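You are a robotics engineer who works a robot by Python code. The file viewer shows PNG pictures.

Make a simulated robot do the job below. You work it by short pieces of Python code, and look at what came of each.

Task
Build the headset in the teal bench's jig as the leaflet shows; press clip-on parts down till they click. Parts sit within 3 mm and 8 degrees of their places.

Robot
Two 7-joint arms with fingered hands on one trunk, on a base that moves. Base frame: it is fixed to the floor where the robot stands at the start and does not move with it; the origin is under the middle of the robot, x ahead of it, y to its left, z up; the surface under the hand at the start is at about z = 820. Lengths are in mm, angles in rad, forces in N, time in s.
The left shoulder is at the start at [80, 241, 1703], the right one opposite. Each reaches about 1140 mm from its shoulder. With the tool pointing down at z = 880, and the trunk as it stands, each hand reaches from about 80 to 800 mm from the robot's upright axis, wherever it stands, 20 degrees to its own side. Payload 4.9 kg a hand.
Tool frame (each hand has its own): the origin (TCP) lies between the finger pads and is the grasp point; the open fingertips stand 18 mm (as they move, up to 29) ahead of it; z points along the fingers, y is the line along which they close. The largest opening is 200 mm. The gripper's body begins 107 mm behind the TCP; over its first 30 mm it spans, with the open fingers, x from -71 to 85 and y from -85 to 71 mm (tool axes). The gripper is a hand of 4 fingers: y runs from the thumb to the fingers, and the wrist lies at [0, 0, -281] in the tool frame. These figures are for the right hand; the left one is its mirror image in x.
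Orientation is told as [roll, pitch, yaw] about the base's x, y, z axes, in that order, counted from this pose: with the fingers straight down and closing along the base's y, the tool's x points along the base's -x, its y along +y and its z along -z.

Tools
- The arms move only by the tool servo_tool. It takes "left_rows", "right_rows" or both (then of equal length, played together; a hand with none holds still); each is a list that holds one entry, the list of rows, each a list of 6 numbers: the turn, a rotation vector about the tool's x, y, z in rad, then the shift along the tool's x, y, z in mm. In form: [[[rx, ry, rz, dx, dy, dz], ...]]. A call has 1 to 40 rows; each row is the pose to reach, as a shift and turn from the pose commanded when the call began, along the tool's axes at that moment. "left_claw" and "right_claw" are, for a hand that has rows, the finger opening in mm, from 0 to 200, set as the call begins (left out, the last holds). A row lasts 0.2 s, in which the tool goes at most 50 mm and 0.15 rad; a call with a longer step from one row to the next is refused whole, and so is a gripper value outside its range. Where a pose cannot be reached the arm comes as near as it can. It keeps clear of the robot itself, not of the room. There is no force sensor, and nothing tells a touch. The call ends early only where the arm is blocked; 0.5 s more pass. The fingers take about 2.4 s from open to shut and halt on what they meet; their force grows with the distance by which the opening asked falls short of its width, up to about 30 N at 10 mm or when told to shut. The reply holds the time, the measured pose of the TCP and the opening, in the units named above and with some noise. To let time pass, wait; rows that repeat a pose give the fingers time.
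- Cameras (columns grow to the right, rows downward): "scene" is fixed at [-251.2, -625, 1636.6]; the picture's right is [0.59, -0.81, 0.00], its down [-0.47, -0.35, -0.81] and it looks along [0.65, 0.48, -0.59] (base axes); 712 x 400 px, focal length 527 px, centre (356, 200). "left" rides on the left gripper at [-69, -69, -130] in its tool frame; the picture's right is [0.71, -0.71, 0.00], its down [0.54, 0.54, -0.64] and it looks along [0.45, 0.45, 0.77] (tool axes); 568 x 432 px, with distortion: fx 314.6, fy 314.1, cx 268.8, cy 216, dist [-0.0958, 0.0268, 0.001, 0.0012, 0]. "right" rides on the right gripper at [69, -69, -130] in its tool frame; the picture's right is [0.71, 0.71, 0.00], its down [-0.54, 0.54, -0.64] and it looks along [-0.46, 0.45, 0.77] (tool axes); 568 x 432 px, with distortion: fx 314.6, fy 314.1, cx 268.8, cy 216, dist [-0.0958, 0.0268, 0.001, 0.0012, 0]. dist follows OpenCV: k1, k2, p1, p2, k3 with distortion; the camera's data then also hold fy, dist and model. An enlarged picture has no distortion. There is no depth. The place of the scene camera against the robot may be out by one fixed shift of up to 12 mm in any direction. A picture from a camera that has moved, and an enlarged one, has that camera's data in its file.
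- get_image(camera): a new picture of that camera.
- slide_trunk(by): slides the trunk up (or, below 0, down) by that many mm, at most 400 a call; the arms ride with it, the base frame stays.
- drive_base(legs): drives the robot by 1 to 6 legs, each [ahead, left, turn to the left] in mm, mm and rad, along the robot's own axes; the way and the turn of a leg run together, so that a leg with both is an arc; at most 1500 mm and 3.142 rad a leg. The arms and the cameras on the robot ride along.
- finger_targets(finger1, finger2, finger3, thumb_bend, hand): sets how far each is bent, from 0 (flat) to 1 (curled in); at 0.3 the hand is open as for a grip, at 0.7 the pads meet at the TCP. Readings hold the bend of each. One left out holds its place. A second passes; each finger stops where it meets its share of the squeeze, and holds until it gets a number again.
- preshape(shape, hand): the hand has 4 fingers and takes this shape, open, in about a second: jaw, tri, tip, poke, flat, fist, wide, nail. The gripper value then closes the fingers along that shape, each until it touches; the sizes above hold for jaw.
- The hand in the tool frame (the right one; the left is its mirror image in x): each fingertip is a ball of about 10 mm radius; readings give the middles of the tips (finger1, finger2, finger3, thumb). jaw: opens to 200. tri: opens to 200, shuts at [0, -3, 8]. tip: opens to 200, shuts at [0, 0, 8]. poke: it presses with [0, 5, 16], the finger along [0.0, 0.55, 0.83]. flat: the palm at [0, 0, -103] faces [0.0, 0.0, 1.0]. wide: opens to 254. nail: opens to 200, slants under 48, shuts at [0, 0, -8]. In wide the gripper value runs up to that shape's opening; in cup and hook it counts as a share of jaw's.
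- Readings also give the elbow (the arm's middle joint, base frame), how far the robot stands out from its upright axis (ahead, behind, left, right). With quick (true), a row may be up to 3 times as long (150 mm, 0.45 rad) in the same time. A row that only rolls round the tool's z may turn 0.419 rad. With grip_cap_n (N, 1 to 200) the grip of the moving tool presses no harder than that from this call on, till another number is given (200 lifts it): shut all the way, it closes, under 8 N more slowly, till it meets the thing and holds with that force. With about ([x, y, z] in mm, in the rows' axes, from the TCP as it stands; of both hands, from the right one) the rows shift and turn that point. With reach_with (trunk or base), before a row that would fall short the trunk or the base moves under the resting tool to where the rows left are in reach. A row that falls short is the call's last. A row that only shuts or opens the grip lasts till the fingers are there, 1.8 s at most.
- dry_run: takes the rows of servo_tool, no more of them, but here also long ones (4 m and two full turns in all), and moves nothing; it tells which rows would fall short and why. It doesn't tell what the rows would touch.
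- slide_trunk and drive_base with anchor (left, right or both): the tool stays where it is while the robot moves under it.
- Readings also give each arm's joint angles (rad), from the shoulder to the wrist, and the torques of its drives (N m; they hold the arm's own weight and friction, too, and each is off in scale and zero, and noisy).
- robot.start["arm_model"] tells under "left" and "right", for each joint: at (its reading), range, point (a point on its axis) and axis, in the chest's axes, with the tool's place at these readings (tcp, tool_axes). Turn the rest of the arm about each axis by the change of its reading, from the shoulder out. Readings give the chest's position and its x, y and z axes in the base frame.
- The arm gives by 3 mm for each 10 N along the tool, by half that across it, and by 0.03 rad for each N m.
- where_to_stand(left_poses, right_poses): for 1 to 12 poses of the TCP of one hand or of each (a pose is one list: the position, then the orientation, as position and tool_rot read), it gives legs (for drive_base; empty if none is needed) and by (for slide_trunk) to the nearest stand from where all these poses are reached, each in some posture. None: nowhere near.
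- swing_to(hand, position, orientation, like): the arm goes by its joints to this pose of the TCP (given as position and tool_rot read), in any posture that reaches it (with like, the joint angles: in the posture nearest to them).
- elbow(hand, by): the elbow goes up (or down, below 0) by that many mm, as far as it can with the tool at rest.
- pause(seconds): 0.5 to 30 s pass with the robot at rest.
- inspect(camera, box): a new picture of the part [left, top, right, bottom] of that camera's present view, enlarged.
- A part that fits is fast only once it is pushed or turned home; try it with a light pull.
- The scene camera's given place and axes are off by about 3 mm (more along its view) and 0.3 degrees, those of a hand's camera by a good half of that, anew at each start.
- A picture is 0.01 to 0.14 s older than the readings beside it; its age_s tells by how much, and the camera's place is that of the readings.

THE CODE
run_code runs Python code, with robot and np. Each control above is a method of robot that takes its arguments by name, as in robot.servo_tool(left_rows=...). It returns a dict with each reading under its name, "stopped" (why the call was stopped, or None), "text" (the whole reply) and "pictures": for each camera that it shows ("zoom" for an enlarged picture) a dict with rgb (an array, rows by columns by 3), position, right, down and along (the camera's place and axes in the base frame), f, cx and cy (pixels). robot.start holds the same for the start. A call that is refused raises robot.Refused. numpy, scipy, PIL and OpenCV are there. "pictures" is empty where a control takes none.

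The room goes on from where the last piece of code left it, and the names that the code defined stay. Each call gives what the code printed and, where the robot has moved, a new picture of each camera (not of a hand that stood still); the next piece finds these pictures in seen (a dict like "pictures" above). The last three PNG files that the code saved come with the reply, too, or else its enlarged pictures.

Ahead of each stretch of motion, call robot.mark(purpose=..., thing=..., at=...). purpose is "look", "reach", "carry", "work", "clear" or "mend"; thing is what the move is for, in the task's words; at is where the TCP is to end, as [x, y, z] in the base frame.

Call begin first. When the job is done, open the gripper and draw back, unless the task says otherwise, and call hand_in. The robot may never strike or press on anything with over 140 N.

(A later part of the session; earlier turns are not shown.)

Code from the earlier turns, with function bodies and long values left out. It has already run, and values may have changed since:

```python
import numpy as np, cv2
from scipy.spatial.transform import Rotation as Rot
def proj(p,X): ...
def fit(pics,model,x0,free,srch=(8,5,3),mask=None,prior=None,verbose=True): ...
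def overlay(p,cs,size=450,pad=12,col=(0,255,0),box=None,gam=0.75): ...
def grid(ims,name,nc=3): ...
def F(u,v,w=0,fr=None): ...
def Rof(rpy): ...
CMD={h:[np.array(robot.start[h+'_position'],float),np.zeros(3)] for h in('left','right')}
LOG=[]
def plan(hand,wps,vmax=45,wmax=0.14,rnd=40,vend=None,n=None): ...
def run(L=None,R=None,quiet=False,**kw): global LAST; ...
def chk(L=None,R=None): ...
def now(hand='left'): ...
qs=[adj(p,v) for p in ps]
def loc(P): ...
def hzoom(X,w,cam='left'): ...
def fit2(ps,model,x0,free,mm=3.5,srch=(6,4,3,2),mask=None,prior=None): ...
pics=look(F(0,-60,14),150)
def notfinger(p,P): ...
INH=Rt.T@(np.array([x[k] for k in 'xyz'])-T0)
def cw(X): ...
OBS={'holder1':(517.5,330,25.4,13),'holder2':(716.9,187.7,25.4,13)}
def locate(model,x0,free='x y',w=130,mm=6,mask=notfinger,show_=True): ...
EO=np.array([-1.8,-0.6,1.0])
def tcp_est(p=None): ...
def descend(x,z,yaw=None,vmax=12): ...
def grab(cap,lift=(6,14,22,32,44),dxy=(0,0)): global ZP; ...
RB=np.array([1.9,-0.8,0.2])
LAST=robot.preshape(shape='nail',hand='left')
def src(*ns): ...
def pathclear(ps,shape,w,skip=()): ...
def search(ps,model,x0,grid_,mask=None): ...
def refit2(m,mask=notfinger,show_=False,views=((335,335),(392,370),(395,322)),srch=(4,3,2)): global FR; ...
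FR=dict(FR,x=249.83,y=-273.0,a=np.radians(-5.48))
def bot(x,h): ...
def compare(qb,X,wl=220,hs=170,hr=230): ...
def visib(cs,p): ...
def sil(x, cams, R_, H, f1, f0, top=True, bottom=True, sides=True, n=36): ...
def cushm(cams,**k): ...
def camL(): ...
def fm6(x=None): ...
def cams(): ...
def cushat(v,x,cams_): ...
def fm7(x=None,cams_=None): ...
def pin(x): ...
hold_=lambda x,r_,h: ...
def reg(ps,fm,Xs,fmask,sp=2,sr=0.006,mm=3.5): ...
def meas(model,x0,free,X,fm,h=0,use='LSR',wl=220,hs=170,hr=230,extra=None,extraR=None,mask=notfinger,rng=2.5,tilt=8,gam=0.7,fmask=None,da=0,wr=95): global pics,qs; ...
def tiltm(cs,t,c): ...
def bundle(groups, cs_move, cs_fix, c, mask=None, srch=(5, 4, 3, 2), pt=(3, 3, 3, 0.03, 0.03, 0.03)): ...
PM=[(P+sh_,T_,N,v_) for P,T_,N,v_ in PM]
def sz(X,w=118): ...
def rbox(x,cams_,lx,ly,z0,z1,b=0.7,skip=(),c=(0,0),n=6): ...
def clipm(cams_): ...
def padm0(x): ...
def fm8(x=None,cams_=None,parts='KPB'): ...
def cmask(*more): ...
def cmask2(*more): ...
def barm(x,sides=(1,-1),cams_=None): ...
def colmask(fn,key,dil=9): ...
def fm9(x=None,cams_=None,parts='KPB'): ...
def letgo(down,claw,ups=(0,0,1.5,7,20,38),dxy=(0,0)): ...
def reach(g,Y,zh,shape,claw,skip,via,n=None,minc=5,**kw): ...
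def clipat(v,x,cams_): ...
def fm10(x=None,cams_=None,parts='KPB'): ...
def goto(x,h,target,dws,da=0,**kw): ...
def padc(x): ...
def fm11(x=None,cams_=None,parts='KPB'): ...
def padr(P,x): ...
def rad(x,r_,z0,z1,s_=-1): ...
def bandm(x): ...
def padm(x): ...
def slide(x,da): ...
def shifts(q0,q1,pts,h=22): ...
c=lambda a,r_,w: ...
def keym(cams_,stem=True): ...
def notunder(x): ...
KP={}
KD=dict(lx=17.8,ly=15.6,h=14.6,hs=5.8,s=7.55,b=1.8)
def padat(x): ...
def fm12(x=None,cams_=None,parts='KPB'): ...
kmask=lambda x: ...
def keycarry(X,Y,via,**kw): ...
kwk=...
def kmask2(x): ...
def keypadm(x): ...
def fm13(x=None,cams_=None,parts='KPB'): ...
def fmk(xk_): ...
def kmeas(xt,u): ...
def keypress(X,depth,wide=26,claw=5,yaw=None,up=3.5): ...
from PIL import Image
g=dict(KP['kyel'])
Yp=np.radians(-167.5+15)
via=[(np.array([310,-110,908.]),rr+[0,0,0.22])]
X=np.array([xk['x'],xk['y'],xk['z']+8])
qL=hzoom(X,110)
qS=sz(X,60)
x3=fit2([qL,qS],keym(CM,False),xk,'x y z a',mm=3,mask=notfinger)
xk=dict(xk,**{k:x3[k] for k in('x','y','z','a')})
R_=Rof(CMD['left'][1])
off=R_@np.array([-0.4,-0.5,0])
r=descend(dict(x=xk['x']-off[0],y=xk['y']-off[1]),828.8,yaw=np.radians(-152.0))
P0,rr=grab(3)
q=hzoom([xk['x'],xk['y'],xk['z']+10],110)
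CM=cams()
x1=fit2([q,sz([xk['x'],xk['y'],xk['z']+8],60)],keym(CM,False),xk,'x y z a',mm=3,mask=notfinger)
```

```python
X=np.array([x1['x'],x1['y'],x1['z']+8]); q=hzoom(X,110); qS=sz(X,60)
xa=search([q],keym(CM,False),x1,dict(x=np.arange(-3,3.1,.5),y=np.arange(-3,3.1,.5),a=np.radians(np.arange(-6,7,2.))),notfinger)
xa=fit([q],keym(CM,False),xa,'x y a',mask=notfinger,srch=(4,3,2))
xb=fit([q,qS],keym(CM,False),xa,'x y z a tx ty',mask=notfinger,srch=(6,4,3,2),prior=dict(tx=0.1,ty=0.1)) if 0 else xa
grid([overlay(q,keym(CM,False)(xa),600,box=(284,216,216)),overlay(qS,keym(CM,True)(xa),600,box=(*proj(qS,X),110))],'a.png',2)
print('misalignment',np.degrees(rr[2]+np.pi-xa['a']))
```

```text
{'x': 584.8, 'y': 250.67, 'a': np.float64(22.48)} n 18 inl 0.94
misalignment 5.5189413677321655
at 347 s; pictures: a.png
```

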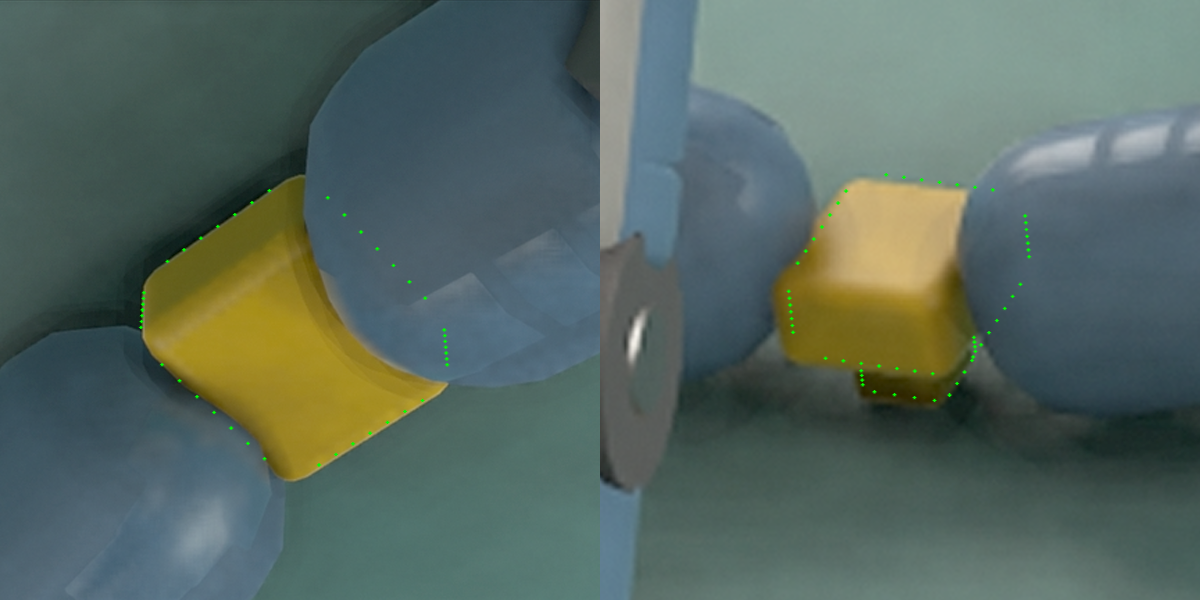

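```python
def isyel(im):
    im=im.astype(float); return (im[...,0]>1.6*im[...,2]+10)&(im[...,1]>1.3*im[...,2])
xb=search([q,qS],keym(CM,False),xa,dict(x=np.arange(-2,2.1,.5),y=np.arange(-2,2.1,.5),z=np.arange(-1.5,1.6,.5)),notfinger)
xb=fit([q,qS],keym(CM,True),xb,'x y z a',mask=notfinger,srch=(4,3,2))
xc=fit([q,qS],keym(CM,True),dict(xb,tx=0,ty=0),'x y z a tx ty',mask=notfinger,srch=(4,3,2),prior=dict(tx=0.1,ty=0.1))
grid([overlay(q,keym(CM,False)(xc),600,box=(284,216,216)),overlay(qS,keym(CM,True)(xc),600,box=(*proj(qS,X),110))],'a.png',2)
print('misalignment',np.degrees(rr[2]+np.pi-xc['a']),np.degrees([xc['tx'],xc['ty']]))
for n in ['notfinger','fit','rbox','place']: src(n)
```

```text
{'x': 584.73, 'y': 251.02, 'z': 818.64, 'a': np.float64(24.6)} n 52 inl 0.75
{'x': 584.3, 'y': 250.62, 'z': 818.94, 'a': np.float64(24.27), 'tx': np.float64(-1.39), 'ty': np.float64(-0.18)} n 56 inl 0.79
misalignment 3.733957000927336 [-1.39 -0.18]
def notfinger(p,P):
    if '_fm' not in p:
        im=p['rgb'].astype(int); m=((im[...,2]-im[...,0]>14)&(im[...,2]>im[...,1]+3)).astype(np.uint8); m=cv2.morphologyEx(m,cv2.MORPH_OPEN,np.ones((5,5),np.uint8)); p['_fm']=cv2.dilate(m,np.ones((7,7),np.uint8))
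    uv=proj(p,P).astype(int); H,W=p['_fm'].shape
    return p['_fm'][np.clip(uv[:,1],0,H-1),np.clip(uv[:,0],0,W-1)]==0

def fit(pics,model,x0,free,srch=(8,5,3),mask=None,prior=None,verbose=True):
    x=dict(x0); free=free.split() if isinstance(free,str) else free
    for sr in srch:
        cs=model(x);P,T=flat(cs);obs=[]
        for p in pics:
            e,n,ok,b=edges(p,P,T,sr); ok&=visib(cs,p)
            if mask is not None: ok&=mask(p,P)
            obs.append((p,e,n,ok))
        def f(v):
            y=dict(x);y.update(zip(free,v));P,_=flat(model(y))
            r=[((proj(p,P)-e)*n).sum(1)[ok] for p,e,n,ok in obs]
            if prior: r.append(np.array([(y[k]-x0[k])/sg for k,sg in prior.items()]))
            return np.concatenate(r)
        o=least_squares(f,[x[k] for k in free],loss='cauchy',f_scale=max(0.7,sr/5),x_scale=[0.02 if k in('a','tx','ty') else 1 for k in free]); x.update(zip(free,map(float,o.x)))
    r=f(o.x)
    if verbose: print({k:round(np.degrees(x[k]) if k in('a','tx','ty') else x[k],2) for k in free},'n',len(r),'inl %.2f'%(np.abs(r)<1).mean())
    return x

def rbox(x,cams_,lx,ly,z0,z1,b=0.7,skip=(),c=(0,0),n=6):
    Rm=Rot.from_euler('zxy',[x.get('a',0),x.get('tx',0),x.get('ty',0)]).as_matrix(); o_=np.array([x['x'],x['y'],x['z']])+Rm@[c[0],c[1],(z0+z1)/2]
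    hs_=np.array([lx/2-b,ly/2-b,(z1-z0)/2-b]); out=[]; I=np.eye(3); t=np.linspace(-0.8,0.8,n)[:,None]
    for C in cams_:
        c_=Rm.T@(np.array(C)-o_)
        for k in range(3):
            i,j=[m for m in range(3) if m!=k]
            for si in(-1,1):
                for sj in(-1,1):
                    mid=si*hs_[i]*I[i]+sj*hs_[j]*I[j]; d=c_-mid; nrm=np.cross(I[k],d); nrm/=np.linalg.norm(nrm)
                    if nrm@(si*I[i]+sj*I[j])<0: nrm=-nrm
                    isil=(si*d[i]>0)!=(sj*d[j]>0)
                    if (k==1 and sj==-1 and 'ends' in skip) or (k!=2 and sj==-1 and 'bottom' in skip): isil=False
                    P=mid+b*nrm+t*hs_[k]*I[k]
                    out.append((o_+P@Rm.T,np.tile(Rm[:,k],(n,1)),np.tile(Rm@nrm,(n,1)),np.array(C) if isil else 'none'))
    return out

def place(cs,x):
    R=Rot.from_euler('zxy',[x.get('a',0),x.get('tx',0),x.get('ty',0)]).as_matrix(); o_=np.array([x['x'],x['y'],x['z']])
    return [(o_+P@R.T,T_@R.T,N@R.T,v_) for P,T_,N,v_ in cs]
at 347 s; pictures: a.png
```

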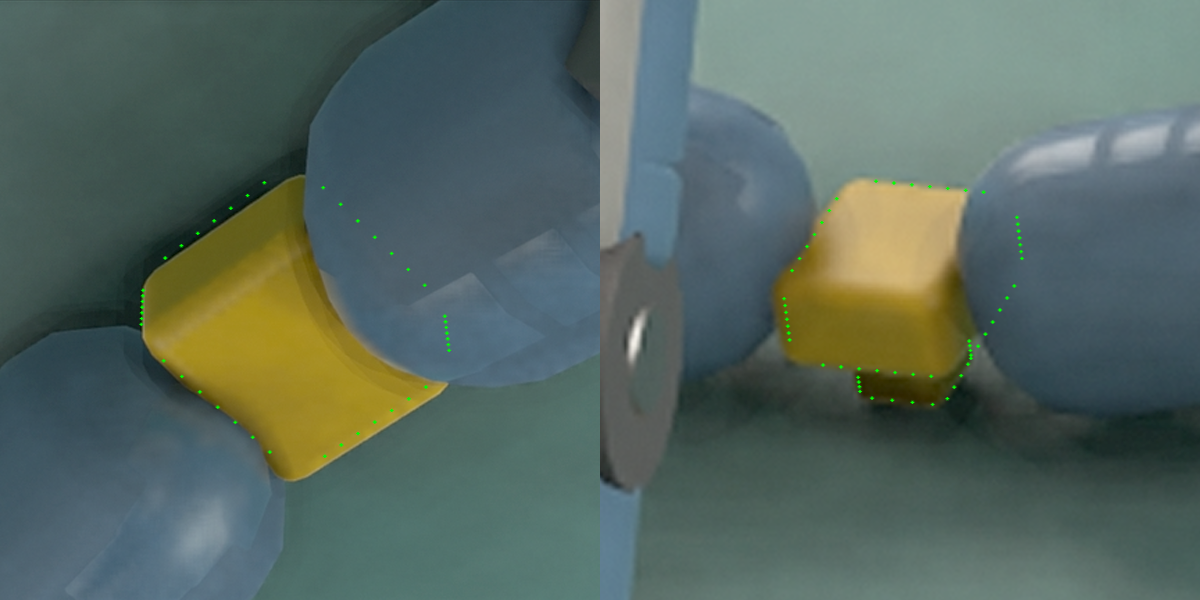

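```python
for l in LOG[-26:]:
    try: print(l.get('time'),np.round(l['left_position'],1),l['left_opening'] if 'left_opening' in l else [v for k,v in l.items() if 'open' in k or 'width' in k or 'claw' in k],l['left_fingertips'],l['left_bend'])
    except Exception as e: print('ERR',e,list(l.keys())); break
```

```text
None [ 391.9 -289.   848.3] [13.4, 147.9] [[-120.6, -0.1, 3.5], [0.2, 16.9, 9.2], [121.7, -0.1, 3.9], [-1.0, -18.3, 9.4]] [0.23, 0.67, 0.22, 0.67]
None [ 391.9 -288.1  850.7] [13.4, 147.9] [[-120.6, -0.1, 3.5], [0.2, 16.9, 9.2], [121.7, -0.1, 3.9], [-1.0, -18.3, 9.4]] [0.23, 0.67, 0.22, 0.67]
None [ 391.5 -288.8  848.1] [13.3, 147.9] [[-120.6, -0.1, 3.5], [0.2, 16.9, 9.2], [121.7, -0.1, 3.9], [-1.0, -18.3, 9.4]] [0.23, 0.67, 0.22, 0.67]
None [ 352.4 -190.8  913.6] [60.2, 147.9] [[-145.7, 0.0, -11.7], [0.2, 40.0, 8.2], [146.0, 0.7, -13.3], [-0.5, -40.5, 7.6]] [0.0, 0.58, 0.0, 0.58]
None [426.3 125.4 852.3] [31.8, 147.9] [[-144.3, 0.2, -12.8], [0.5, 26.3, -8.3], [144.1, -0.7, -11.2], [0.3, -24.5, -8.1]] [0.0, 0.7, 0.0, 0.59]
None [425.6 127.2 829.5] [31.8, 147.9] [[-144.3, 0.2, -12.8], [0.5, 26.3, -8.3], [144.1, -0.7, -11.2], [0.3, -24.5, -8.1]] [0.0, 0.7, 0.0, 0.59]
None [425.7 127.5 829.6] [13.7, 147.9] [[-138.1, -0.3, -7.0], [0.5, 17.8, -7.8], [138.0, 0.0, -8.5], [0.2, -14.7, -7.5]] [0.1, 0.73, 0.0, 0.62]
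None [ 285.1 -168.3  851.2] [13.3, 147.9] [[-131.8, 0.5, -4.1], [0.5, 17.8, -7.8], [131.2, 0.3, -1.9], [0.2, -16.9, -7.8]] [0.15, 0.73, 0.15, 0.62]
None [ 283.2 -169.2  850.5] [13.5, 147.9] [[-131.8, 0.5, -4.1], [0.5, 17.8, -7.8], [131.2, 0.3, -1.9], [0.5, -15.0, -8.7]] [0.15, 0.73, 0.15, 0.62]
None [ 283.5 -167.4  844.5] [13.6, 147.9] [[-131.8, 0.5, -4.1], [0.5, 17.8, -7.8], [131.2, 0.3, -1.9], [0.5, -15.0, -8.7]] [0.15, 0.73, 0.15, 0.62]
None [ 283.8 -168.   840.3] [14.8, 147.9] [[-126.6, -0.4, 0.5], [-0.9, 15.8, -8.8], [126.8, 0.0, 0.9], [-0.5, -15.2, -9.3]] [0.18, 0.73, 0.18, 0.62]
None [ 284.9 -168.6  842.3] [12.9, 147.9] [[-126.6, -0.4, 0.5], [-1.2, 17.3, -7.2], [126.8, 0.0, 0.9], [0.1, -15.2, -7.2]] [0.18, 0.72, 0.18, 0.62]
None [ 283.1 -168.9  845.3] [12.8, 147.9] [[-126.6, -0.4, 0.5], [0.0, 16.6, -8.0], [126.8, 0.0, 0.9], [0.1, -15.2, -7.2]] [0.18, 0.73, 0.18, 0.62]
None [ 284.5 -169.7  841. ] [12.4, 147.9] [[-126.6, -0.4, 0.5], [-0.1, 16.8, -8.1], [126.8, 0.0, 0.9], [0.1, -15.2, -7.2]] [0.18, 0.73, 0.18, 0.62]
None [ 284.4 -169.7  852.2] [25.6, 147.9] [[-145.8, -0.3, -12.9], [-0.3, 23.2, -8.3], [143.1, -0.1, -11.3], [0.0, -22.9, -8.3]] [0.0, 0.71, 0.0, 0.6]
None [ 286.1 -170.2  844. ] [7.6, 147.9] [[-133.9, 0.5, -4.6], [0.7, 6.4, -12.9], [138.5, -0.1, -7.1], [0.2, -8.1, -12.8]] [0.12, 0.77, 0.1, 0.94]
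None [ 285.5 -170.9  843.6] [8.4, 147.9] [[-129.2, -0.3, -0.4], [0.2, 7.2, -13.8], [116.8, -0.3, 6.0], [0.2, -8.1, -12.8]] [0.16, 0.77, 0.25, 0.94]
None [ 283.9 -166.7  866.6] [30.1, 147.9] [[-145.1, -0.5, -12.8], [-0.2, 25.1, -7.8], [145.0, -0.3, -12.7], [-0.4, -25.1, -8.4]] [0.0, 0.7, 0.0, 0.59]
None [ 283.9 -170.   842. ] [30.1, 147.9] [[-145.7, 0.5, -12.7], [-0.2, 25.1, -7.8], [145.0, -0.3, -12.7], [-0.4, -25.1, -8.4]] [0.0, 0.7, 0.0, 0.59]
None [ 283.8 -169.6  842.3] [11.3, 147.9] [[-135.8, -0.6, -4.6], [0.1, 15.4, -8.2], [133.0, 0.1, -3.0], [0.5, -15.2, -8.8]] [0.12, 0.73, 0.14, 0.63]
None [ 283.4 -169.3  844.3] [10.6, 147.9] [[-127.6, 0.3, 0.0], [1.4, 16.2, -7.5], [127.5, -0.4, 1.3], [0.4, -15.3, -7.2]] [0.18, 0.73, 0.18, 0.63]
None [ 284.  -169.   841.5] [10.7, 147.9] [[-126.9, -0.3, 0.2], [1.4, 16.2, -7.5], [127.5, -0.4, 1.3], [0.3, -15.1, -8.4]] [0.18, 0.73, 0.18, 0.63]
None [ 286.7 -160.1  883. ] [32.2, 147.9] [[-144.2, 0.0, -11.4], [-0.9, 24.8, -7.7], [143.1, -0.2, -9.3], [-0.1, -26.4, -8.1]] [0.0, 0.7, 0.0, 0.58]
None [584.8 248.6 851.8] [32.2, 147.9] [[-144.2, 0.0, -11.4], [-0.9, 24.8, -7.7], [143.0, 0.3, -10.9], [-0.1, -26.4, -8.1]] [0.0, 0.7, 0.0, 0.58]
None [584.2 250.5 828.3] [32.2, 147.9] [[-144.2, 0.0, -11.4], [-0.9, 24.8, -7.7], [143.0, 0.3, -10.9], [-0.1, -26.4, -8.1]] [0.0, 0.7, 0.0, 0.58]
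None [584.2 250.6 828.4] [12.7, 147.9] [[-136.3, 0.1, -5.5], [0.3, 16.0, -7.7], [139.7, -0.3, -7.7], [-0.5, -16.0, -8.6]] [0.11, 0.73, 0.0, 0.62]
at 347 s; pictures: none, as the robot has not moved
```

```python
def Rkey(x): return Rot.from_euler('zxy',[x.get('a',0),x.get('tx',0),x.get('ty',0)]).as_matrix()
def sethand2(x):
    global INH,RK
    Rh=Rof(CMD['left'][1]); INH=Rh.T@(np.array([x['x'],x['y'],x['z']])-tcp_est()); RK=Rh.T@Rkey(x); print('in hand',INH)
def predicted2(**k):
    Rh=Rof(CMD['left'][1]); X=tcp_est()-RB+Rh@INH; a,tx,ty=Rot.from_matrix(Rh@RK).as_euler('zxy')
    return dict(k,x=X[0],y=X[1],z=X[2],a=a,tx=tx,ty=ty)
xh=dict(xc,x=584.5,y=250.65,z=819.1,a=np.radians(23.5),tx=0,ty=0); sethand2(xh)
OBS.pop('kyel',None)
def keycarry2(X,rr1,via,vm=42,**kw):
    P0,rr=CMD['left']; P=cw(X)-Rof(rr1)@INH
    ps=[(P0+[0,0,4],rr),(P0+[0,0,12],rr)]; sv=CMD['left']; CMD['left']=[ps[-1][0],rr]
    ps+=plan('left',via+[(np.r_[P[:2]+[6,16],P[2]+58],rr1),(P+[0.3,2,11],rr1)],vmax=vm,rnd=45)+[(P+[0,0.8,4.5],rr1),(P+[0,0.2,1.2],rr1),(P,rr1)]; CMD['left']=sv
    cl=pathclear(ps,'nail',16); c=chk(ps); print(len(ps),cl[2:],c[:22])
    if 'every row' not in c: raise Exception(c)
    return ps
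dl=9.5; rr1=np.array([np.radians(-12),0,FR['a']+np.radians(-270+dl)])
Xt=F(0,105.93,16.5)
P0,rr=CMD['left']
ps=keycarry2(Xt,rr1,[(P0+[-15,-20,70],rr+[0,0,-0.1])])
for P,r_ in ps[-7:]:
    s_=loc(P+EO-RB+Rof(r_)@np.array([131,0,-2])); print(np.round(s_,1),round(np.hypot(s_[0],s_[1]+60),1))
```

```text
in hand [0.67 0.44 9.5 ]
23 [(87.0, 'boom3'), (92.0, 'cap'), (84.0, 'cap'), (70.0, 'cap'), (59.0, 'cap'), (56.0, 'cap'), (57.0, 'cap'), (50.0, 'tray1_0.5'), (35.0, 'tray1_0.4'), (50.0, 'tray0_0.5'), (37.0, 'tray3_0.9'), (49.0, 'tray0_0.0'), (66.0, 'mic'), (58.0, 'stackL'), (36.0, 'stackL'), (27.0, 'stackR'), (3.0, 'stackR'), (-7.0, 'stackR'), (-12.0, 'stackR'), (-12.0, 'stackR'), (-12.0, 'stackR')] every row is in reach

[57.5 23.8 84.6] 101.6
[26.  -7.7 72.8] 58.5
[ 20.8 -17.3  50.6] 47.5
[ 19.7 -20.9  38.8] 43.8
[ 19.5 -22.1  32.3] 42.6
[ 19.6 -22.7  29. ] 42.1
[ 19.6 -22.9  27.8] 41.9
at 347 s; pictures: scene
```

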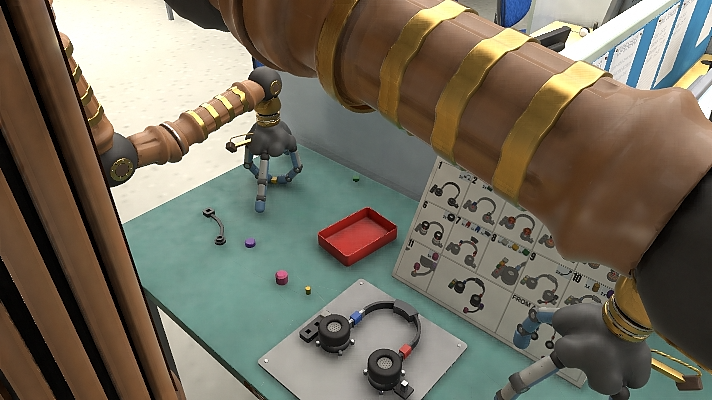

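```python
dl=12; rr1=np.array([np.radians(-12),0,FR['a']+np.radians(-270+dl)])
ps=keycarry2(Xt,rr1,[(P0+[-15,-20,70],rr+[0,0,-0.1])])
robot.mark(purpose='carry',thing='yellow key',at=[float(v) for v in ps[-1][0]])
r0=run(ps); print(r0['left_fingertips'],r0['left_bend'])
CM=cams(); xt=predicted2(**KD)
print(loc(bot(xt,0)),np.degrees([xt['a']-FR['a'],xt['tx'],xt['ty']]))
xk=meas(keym(CM,False),xt,'x y z a',F(0,106,22),fm13()+PM,use='LS',rng=1.5,mask=kmask2(xt),**kwk)
```

```text
23 [(87.0, 'boom3'), (92.0, 'cap'), (84.0, 'cap'), (70.0, 'cap'), (59.0, 'cap'), (56.0, 'cap'), (57.0, 'cap'), (52.0, 'tray1_0.5'), (35.0, 'tray1_0.4'), (51.0, 'tray0_0.5'), (37.0, 'tray3_0.9'), (47.0, 'tray0_0.0'), (66.0, 'mic'), (61.0, 'stackL'), (38.0, 'stackL'), (28.0, 'stackR'), (7.0, 'stackR'), (-5.0, 'stackR'), (-8.0, 'stackR'), (-8.0, 'stackR'), (-8.0, 'stackR')] every row is in reach

left t 351.6 pos [ 259.  -167.4  851.4] -cmd [-0.71 -0.15  0.82] rot err mrad [-1.39  3.3  -2.34] w 12.6 stopped None
[[-131.7, -0.2, -3.1], [0.3, 16.0, -7.7], [136.8, 0.6, -5.6], [-0.5, -16.0, -8.6]] [0.15, 0.73, 0.09, 0.62]
[  0.34 106.21  16.49] [-82.65   1.4  -11.92]
reg [-1.32  1.22 -1.82] [-5.71 -4.56 -3.73] 271
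reg [ 1.59  0.61 -0.52] [ 2.34  3.4  -0.27] 368
{'x': 259.06, 'y': -166.87, 'z': 841.84, 'a': np.float64(-90.64)} n 46 inl 0.85
origin [  1.37 106.72  16.34] bottom [  1.37 106.72  16.34] turn -85.37
at 352 s; pictures: scene, left, a.png
```

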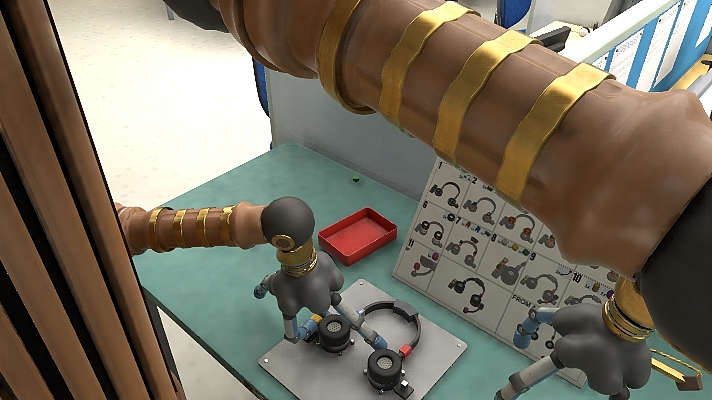

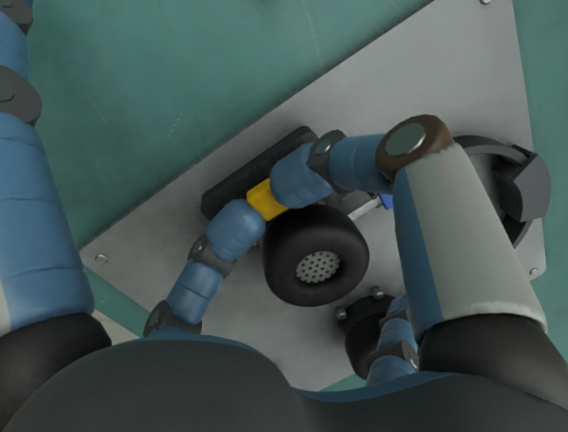

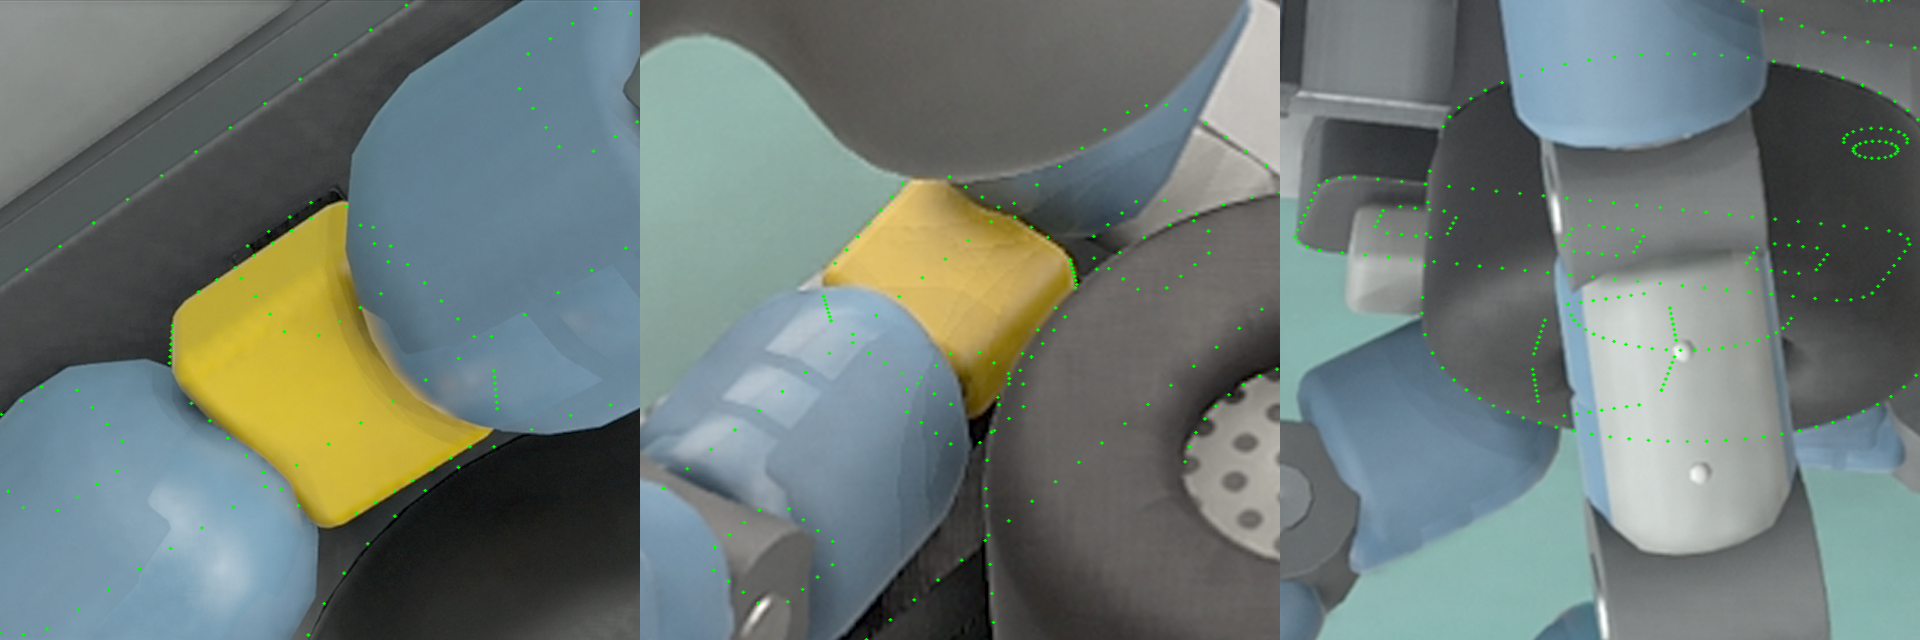

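```python
x2=fit(qs[:2],keym(CM,False),xk,'x y z a tx ty',mask=kmask2(xk),srch=(4,3,2),prior=dict(tx=0.05,ty=0.05)); print('stem',loc(bot(x2,0)),'cap',loc(bot(x2,-10)),'turn',round(np.degrees(x2['a']-FR['a']),1))
c2=fm13()+keym(CM,True)(x2)
grid([overlay(qs[0],c2,900,box=(284,216,170),gam=0.5),overlay(qs[1],c2,900,box=(*proj(qs[1],F(0,106,24)),90),gam=0.7)],'a.png',2)
print(LAST['left_position'],CMD['left'][0]+EO,now()[0])
```

```text
{'x': 258.22, 'y': -167.28, 'z': 841.67, 'a': np.float64(-92.39), 'tx': np.float64(-0.88), 'ty': np.float64(-7.16)} n 50 inl 0.84
stem [  0.57 106.23  16.17] cap [ -0.69 106.27  26.09] turn -87.1
[259.0, -167.4, 851.4] [ 257.91 -167.85  851.58] [ 257.85 -167.47  851.78]
at 352 s; pictures: a.png
```

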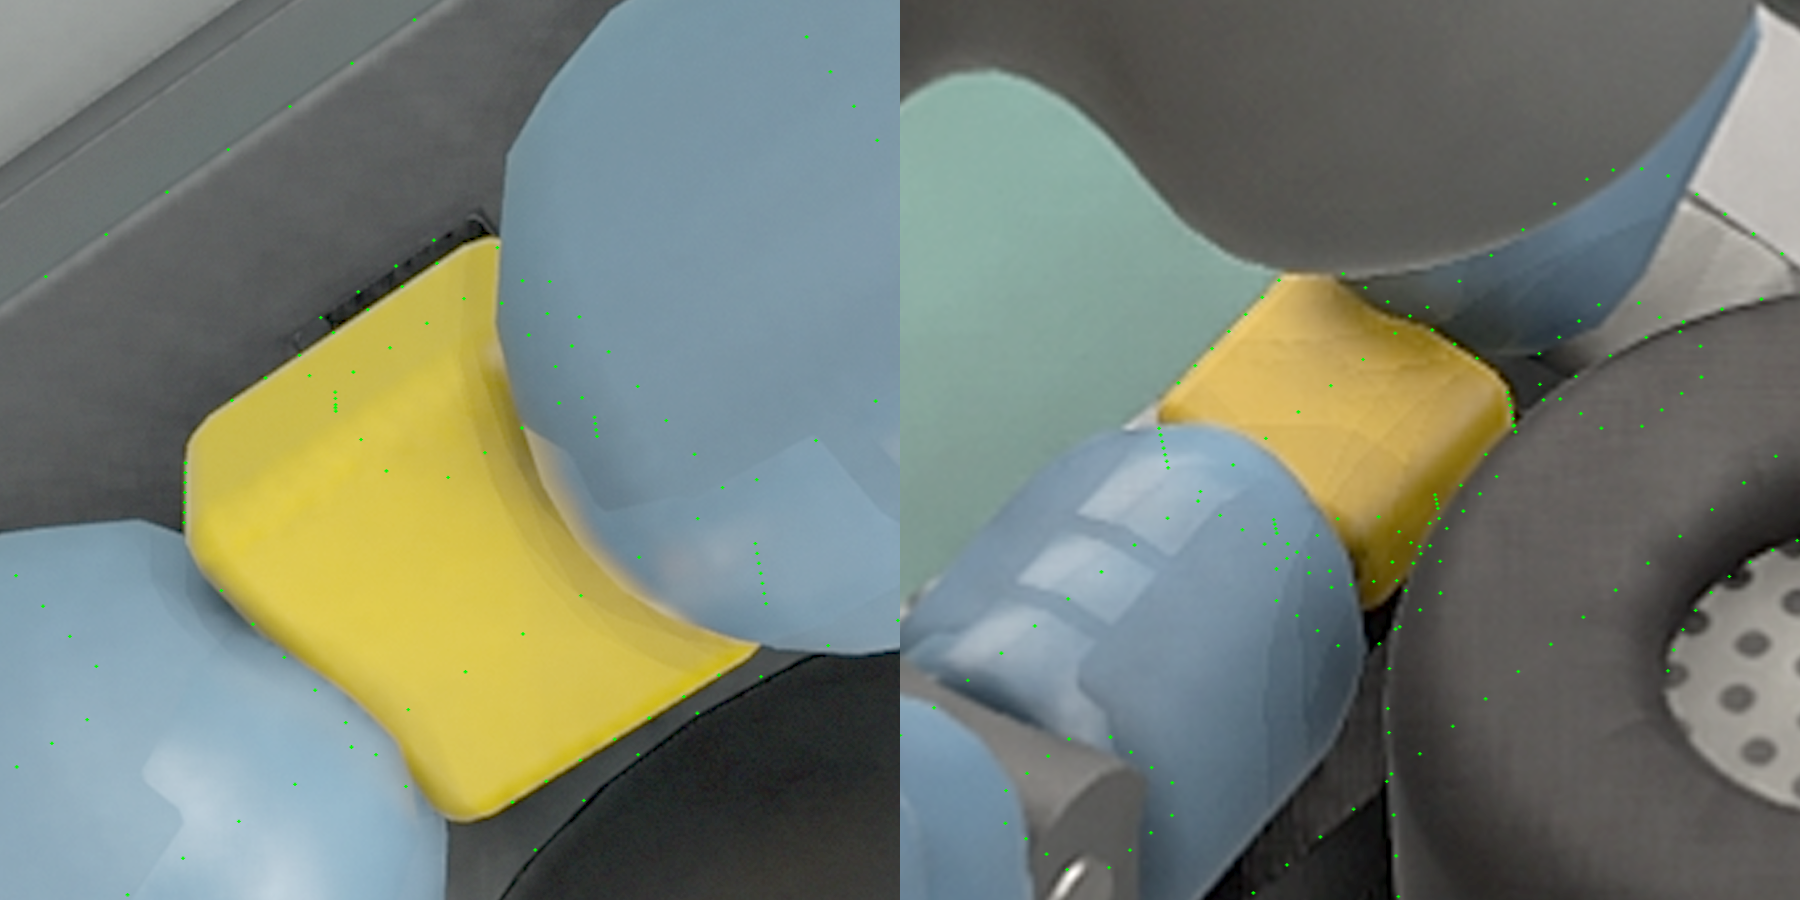

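```python
def incam(p,c=None,f=1500,S=800):
    # resample in the camera's own frame
    if c is None: c=((284-p['cx'])/p['f'],(216-p['cy'])/p['f'])
    u,v=np.meshgrid(np.arange(S)-S/2,np.arange(S)-S/2)
    return cv2.remap(p['rgb'],((u/f+c[0])*p['f']+p['cx']).astype(np.float32),((v/f+c[1])*p['f']+p['cy']).astype(np.float32),cv2.INTER_CUBIC),c
print(q['cx'],q['cy'],q['f'],pics[0]['cx'],pics[0]['cy'],pics[0]['f'])
A,c=incam(q,f=3000); B,_=incam(pics[0],c,f=3000)
def ym(im):
    im=im.astype(float); return (((im[...,0]+im[...,1])/2-im[...,2])/(im.sum(2)+20)>0.12).astype(np.uint8)
Bc=B.copy(); cs,_=cv2.findContours(ym(A),cv2.RETR_EXTERNAL,cv2.CHAIN_APPROX_NONE); cv2.drawContours(Bc,cs,-1,(255,0,0),1)
Image.fromarray(np.hstack([A,Bc])).save('a.png')
```

```text
282.9 317.9 1613.5 298.7 330.9 1610.7
at 352 s; pictures: a.png
```

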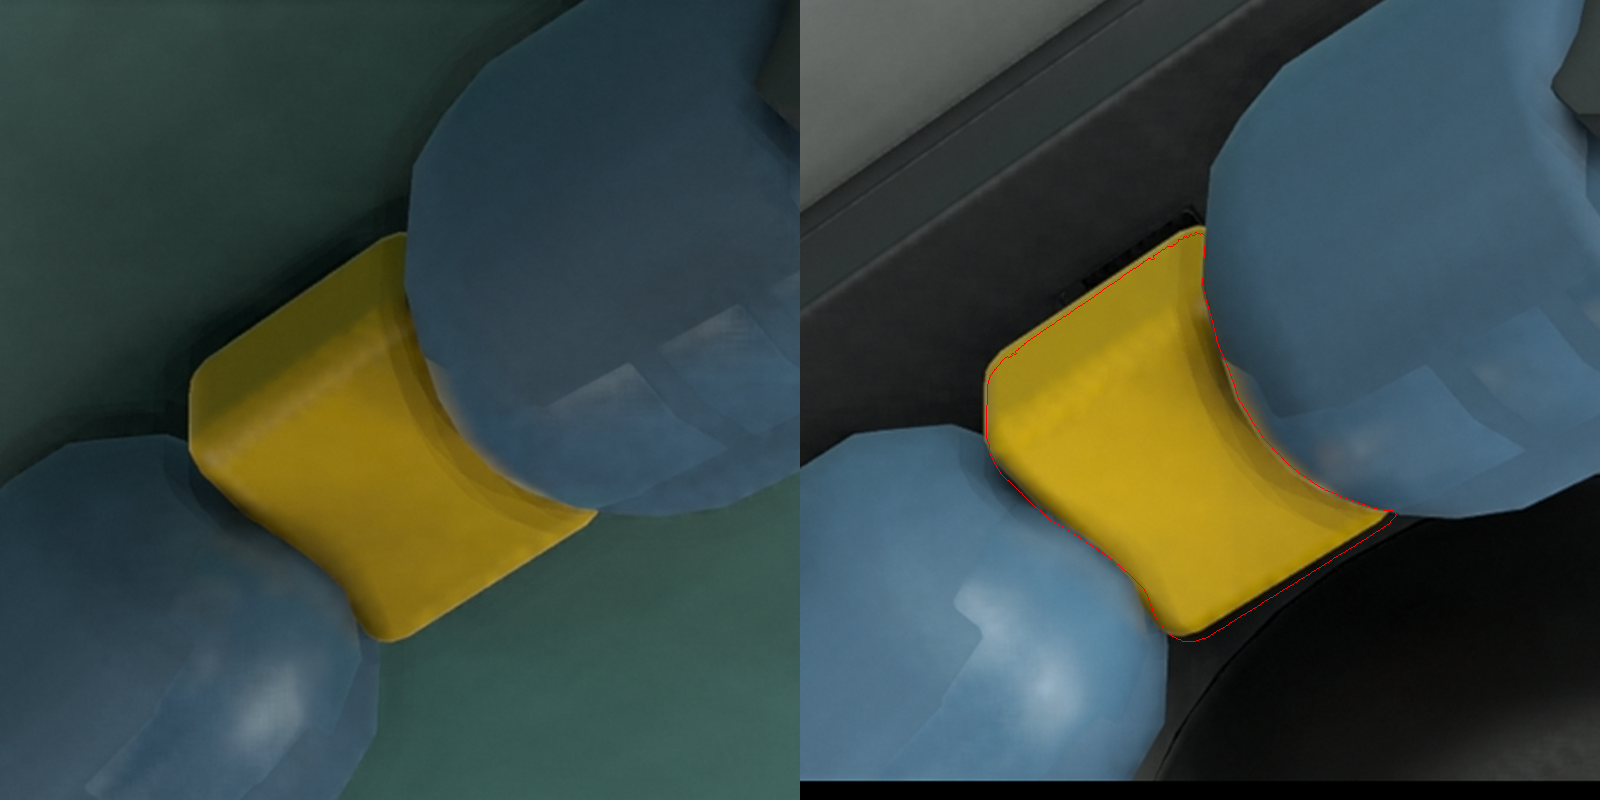

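```python
xm=dict(x2,tx=np.radians(0.3),ty=np.radians(-10))
xm=fit(qs[:2],keym(CM,False),xm,'x y z a',mask=kmask2(xm),srch=(4,3,2)); print(loc(bot(xm,0)))
xt=goto(xm,0,(0.3,105.95),[-1.2,-2.6,-3.2])
def kmeas2(xt,u):
    global CM
    CM=cams()
    xa=meas(keym(CM,False),xt,'x y z a',F(u,106,20),fm13()+PM,use='LS',rng=1.5,mask=kmask2(xt),**kwk)
    x2=fit(qs[:2],keym(CM,False),xa,'x y z a tx ty',mask=kmask2(xa),srch=(4,3,2),prior=dict(tx=0.05,ty=0.05)); print('stem',loc(bot(x2,0)),'cap',loc(bot(x2,-10)),'turn',round(np.degrees(x2['a']-FR['a']),1)); return xa,x2
xa,x2=kmeas2(xt,0)
```

```text
{'x': 258.72, 'y': -167.07, 'z': 841.77, 'a': np.float64(-91.19)} n 46 inl 0.89
[  1.05 106.49  16.27]
shift [-0.75 -0.54]
left t 352.3 pos [ 259.1 -168.7  849.3] -cmd [ 0.19 -0.99  1.92] rot err mrad [-1.39  3.3  -2.34] w 12.6 stopped None
[[-131.7, -0.2, -3.1], [1.4, 16.4, -8.0], [136.8, 0.6, -5.6], [-0.5, -16.0, -8.6]] force [ 0.03  0.05 -0.01]
reg [-1.25  1.28 -1.01] [-5.62 -2.93 -5.6 ] 273
reg [ 1.54  0.59 -0.57] [ 2.36  3.37 -0.32] 366
{'x': 257.93, 'y': -168.02, 'z': 839.87, 'a': np.float64(-88.4)} n 39 inl 0.90
origin [  0.35 105.47  14.37] bottom [  0.35 105.47  14.37] turn -83.13
{'x': 257.38, 'y': -168.34, 'z': 839.79, 'a': np.float64(-89.68), 'tx': np.float64(-1.56), 'ty': np.float64(-6.75)} n 42 inl 0.88
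stem [ -0.17 105.1   14.29] cap [ -1.37 105.27  24.21] turn -84.4
at 352 s; pictures: scene, a.png
```

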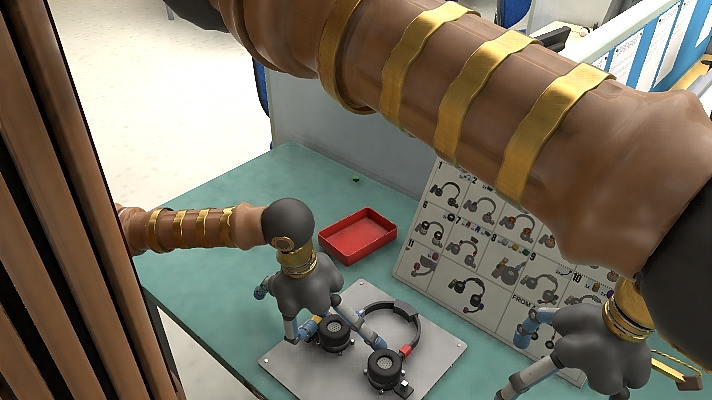

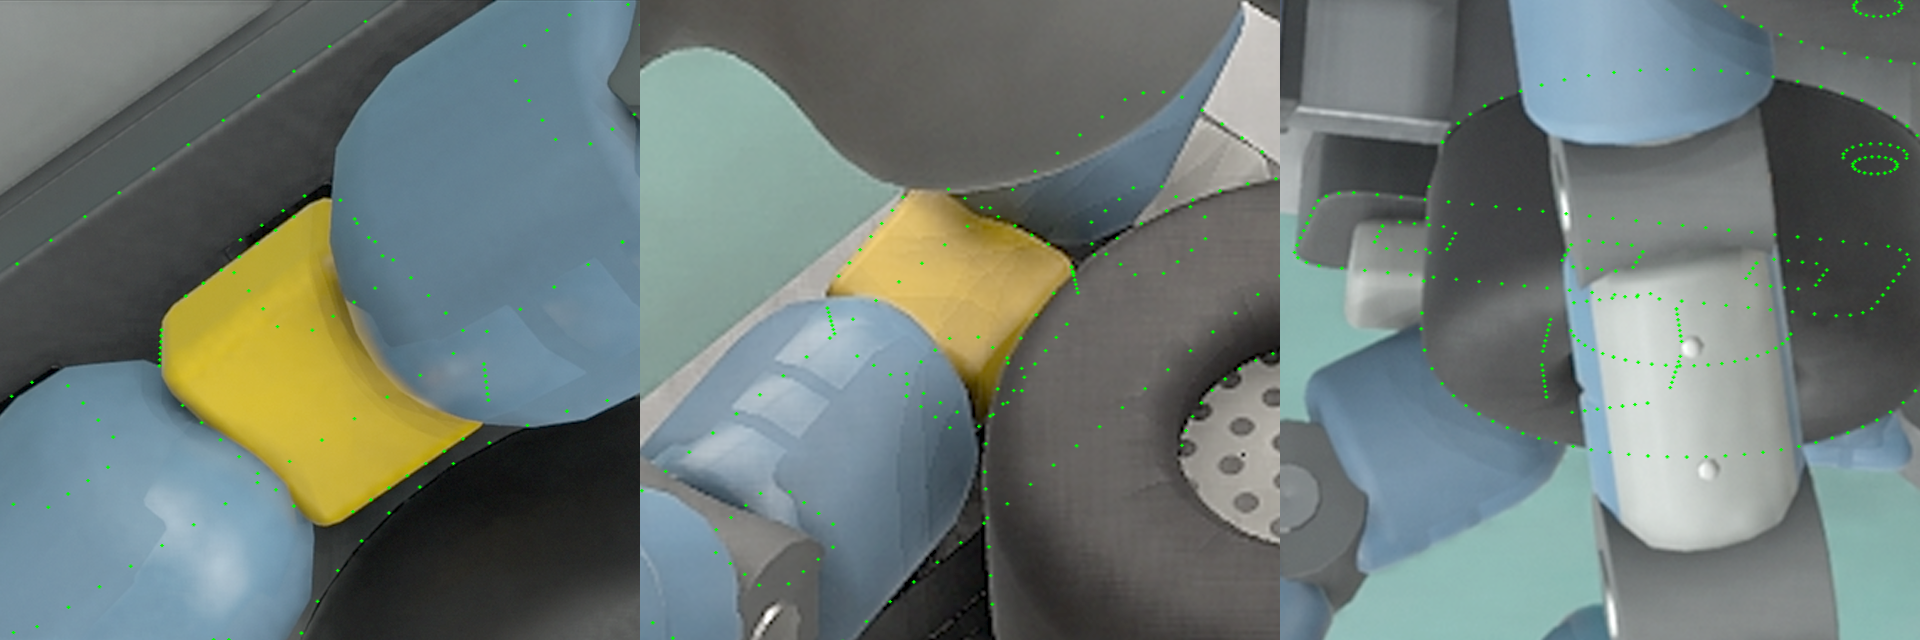

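```python
xm=dict(xa,x=(xa['x']+x2['x'])/2,y=(xa['y']+x2['y'])/2,ty=np.radians(-9),tx=np.radians(-0.5))
xt=goto(xm,0,(0.3,105.95),[-0.8,-1.5],da=-0.8)
xa,x2=kmeas2(xt,0)
```

```text
shift [0.21 0.66]
left t 353.1 pos [ 259.4 -167.5  847.4] -cmd [ 0.22 -0.43  1.52] rot err mrad [ 0.64  3.52 -1.37] w 12.6 stopped None
[[-131.7, -0.2, -3.1], [1.4, 16.4, -8.0], [136.8, 0.6, -5.6], [-0.5, -16.0, -8.6]] force [ 0.4  -0.08 -0.3 ]
reg [-1.91  1.42 -1.62] [-8.23 -4.49 -3.77] 289
reg [ 1.65  0.57 -0.66] [ 2.61  3.82 -0.24] 364
{'x': 258.81, 'y': -167.64, 'z': 837.82, 'a': np.float64(-89.47)} n 31 inl 0.81
origin [  1.19 105.93  12.32] bottom [  1.19 105.93  12.32] turn -84.21
{'x': 257.57, 'y': -167.83, 'z': 837.57, 'a': np.float64(-90.36), 'tx': np.float64(-1.31), 'ty': np.float64(-6.99)} n 39 inl 0.87
stem [ -0.03 105.63  12.07] cap [ -1.26 105.74  21.99] turn -85.1
at 353 s; pictures: scene, a.png
```

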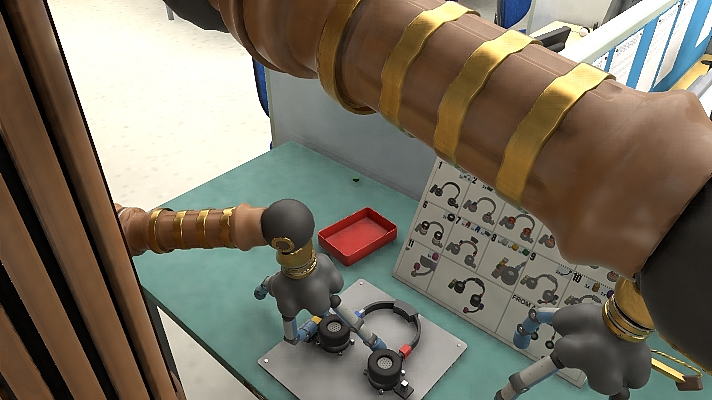

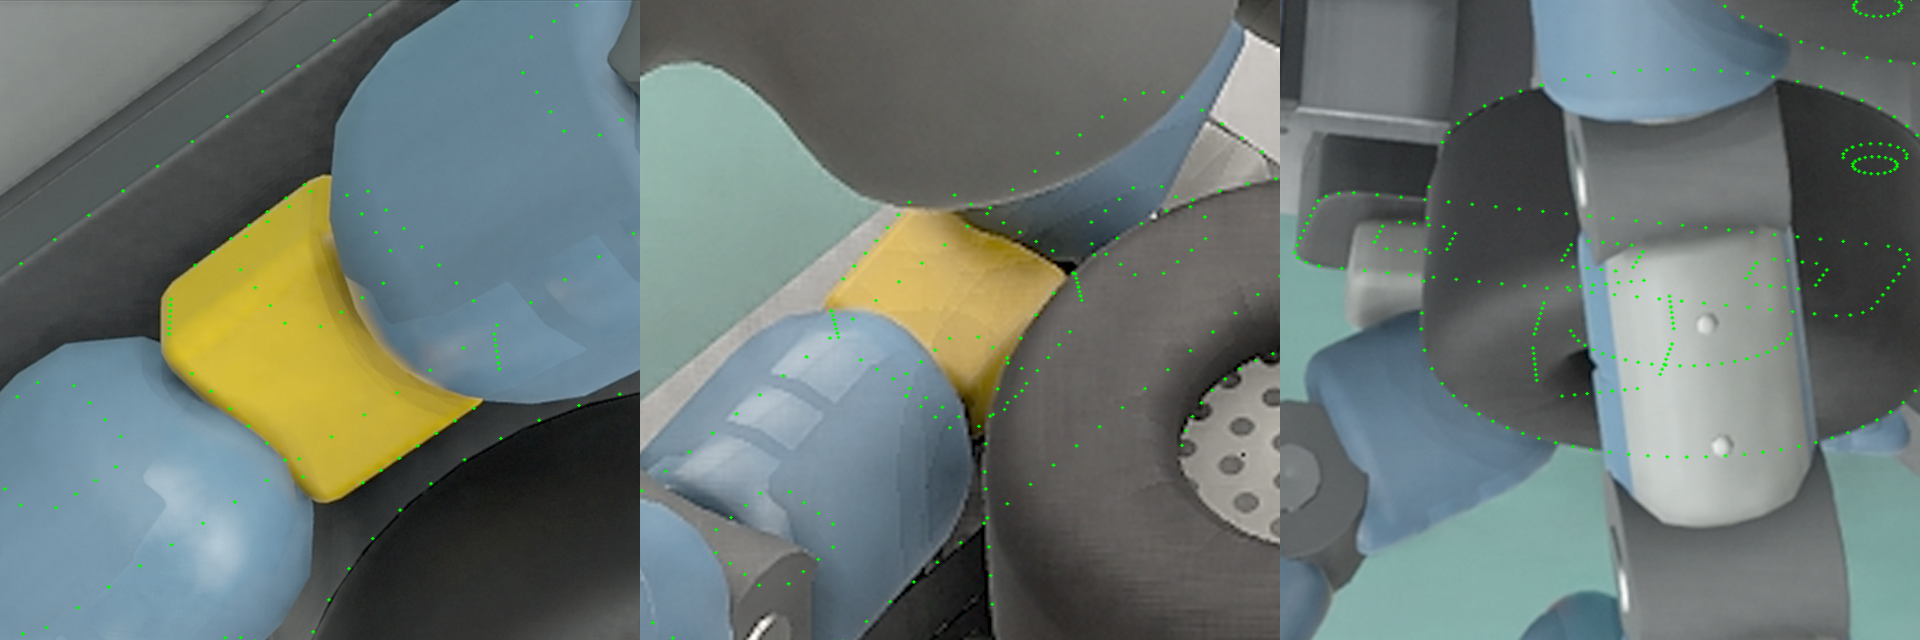

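```python
xm=dict(x2)
xt=goto(xm,0,(-0.1,105.8),[-1.0,-2.2,-3.0])
xa,x2=kmeas2(xt,0)
```

```text
shift [-0.07  0.17]
left t 354.0 pos [ 257.9 -167.4  844.8] -cmd [-1.23 -0.51  1.92] rot err mrad [-0.15  1.43 -1.38] w 12.1 stopped None
[[-131.7, -0.2, -3.1], [0.5, 15.4, -8.1], [136.8, 0.6, -5.6], [-0.3, -15.6, -8.9]] force [0.59 0.13 1.96]
reg [-1.25  1.11 -0.76] [-5.89 -4.35 -6.94] 293
reg [ 1.87  0.56 -0.54] [2.41 4.06 0.07] 361
{'x': 257.0, 'y': -167.62, 'z': 835.14, 'a': np.float64(-94.93)} n 37 inl 0.76
origin [ -0.61 105.78   9.64] bottom [ -0.61 105.78   9.64] turn -89.66
{'x': 257.89, 'y': -167.76, 'z': 835.18, 'a': np.float64(-92.17), 'tx': np.float64(-1.69), 'ty': np.float64(-12.0)} n 39 inl 0.90
stem [  0.29 105.72   9.68] cap [ -1.81 105.82  19.45] turn -86.9
at 354 s; pictures: scene, a.png
```

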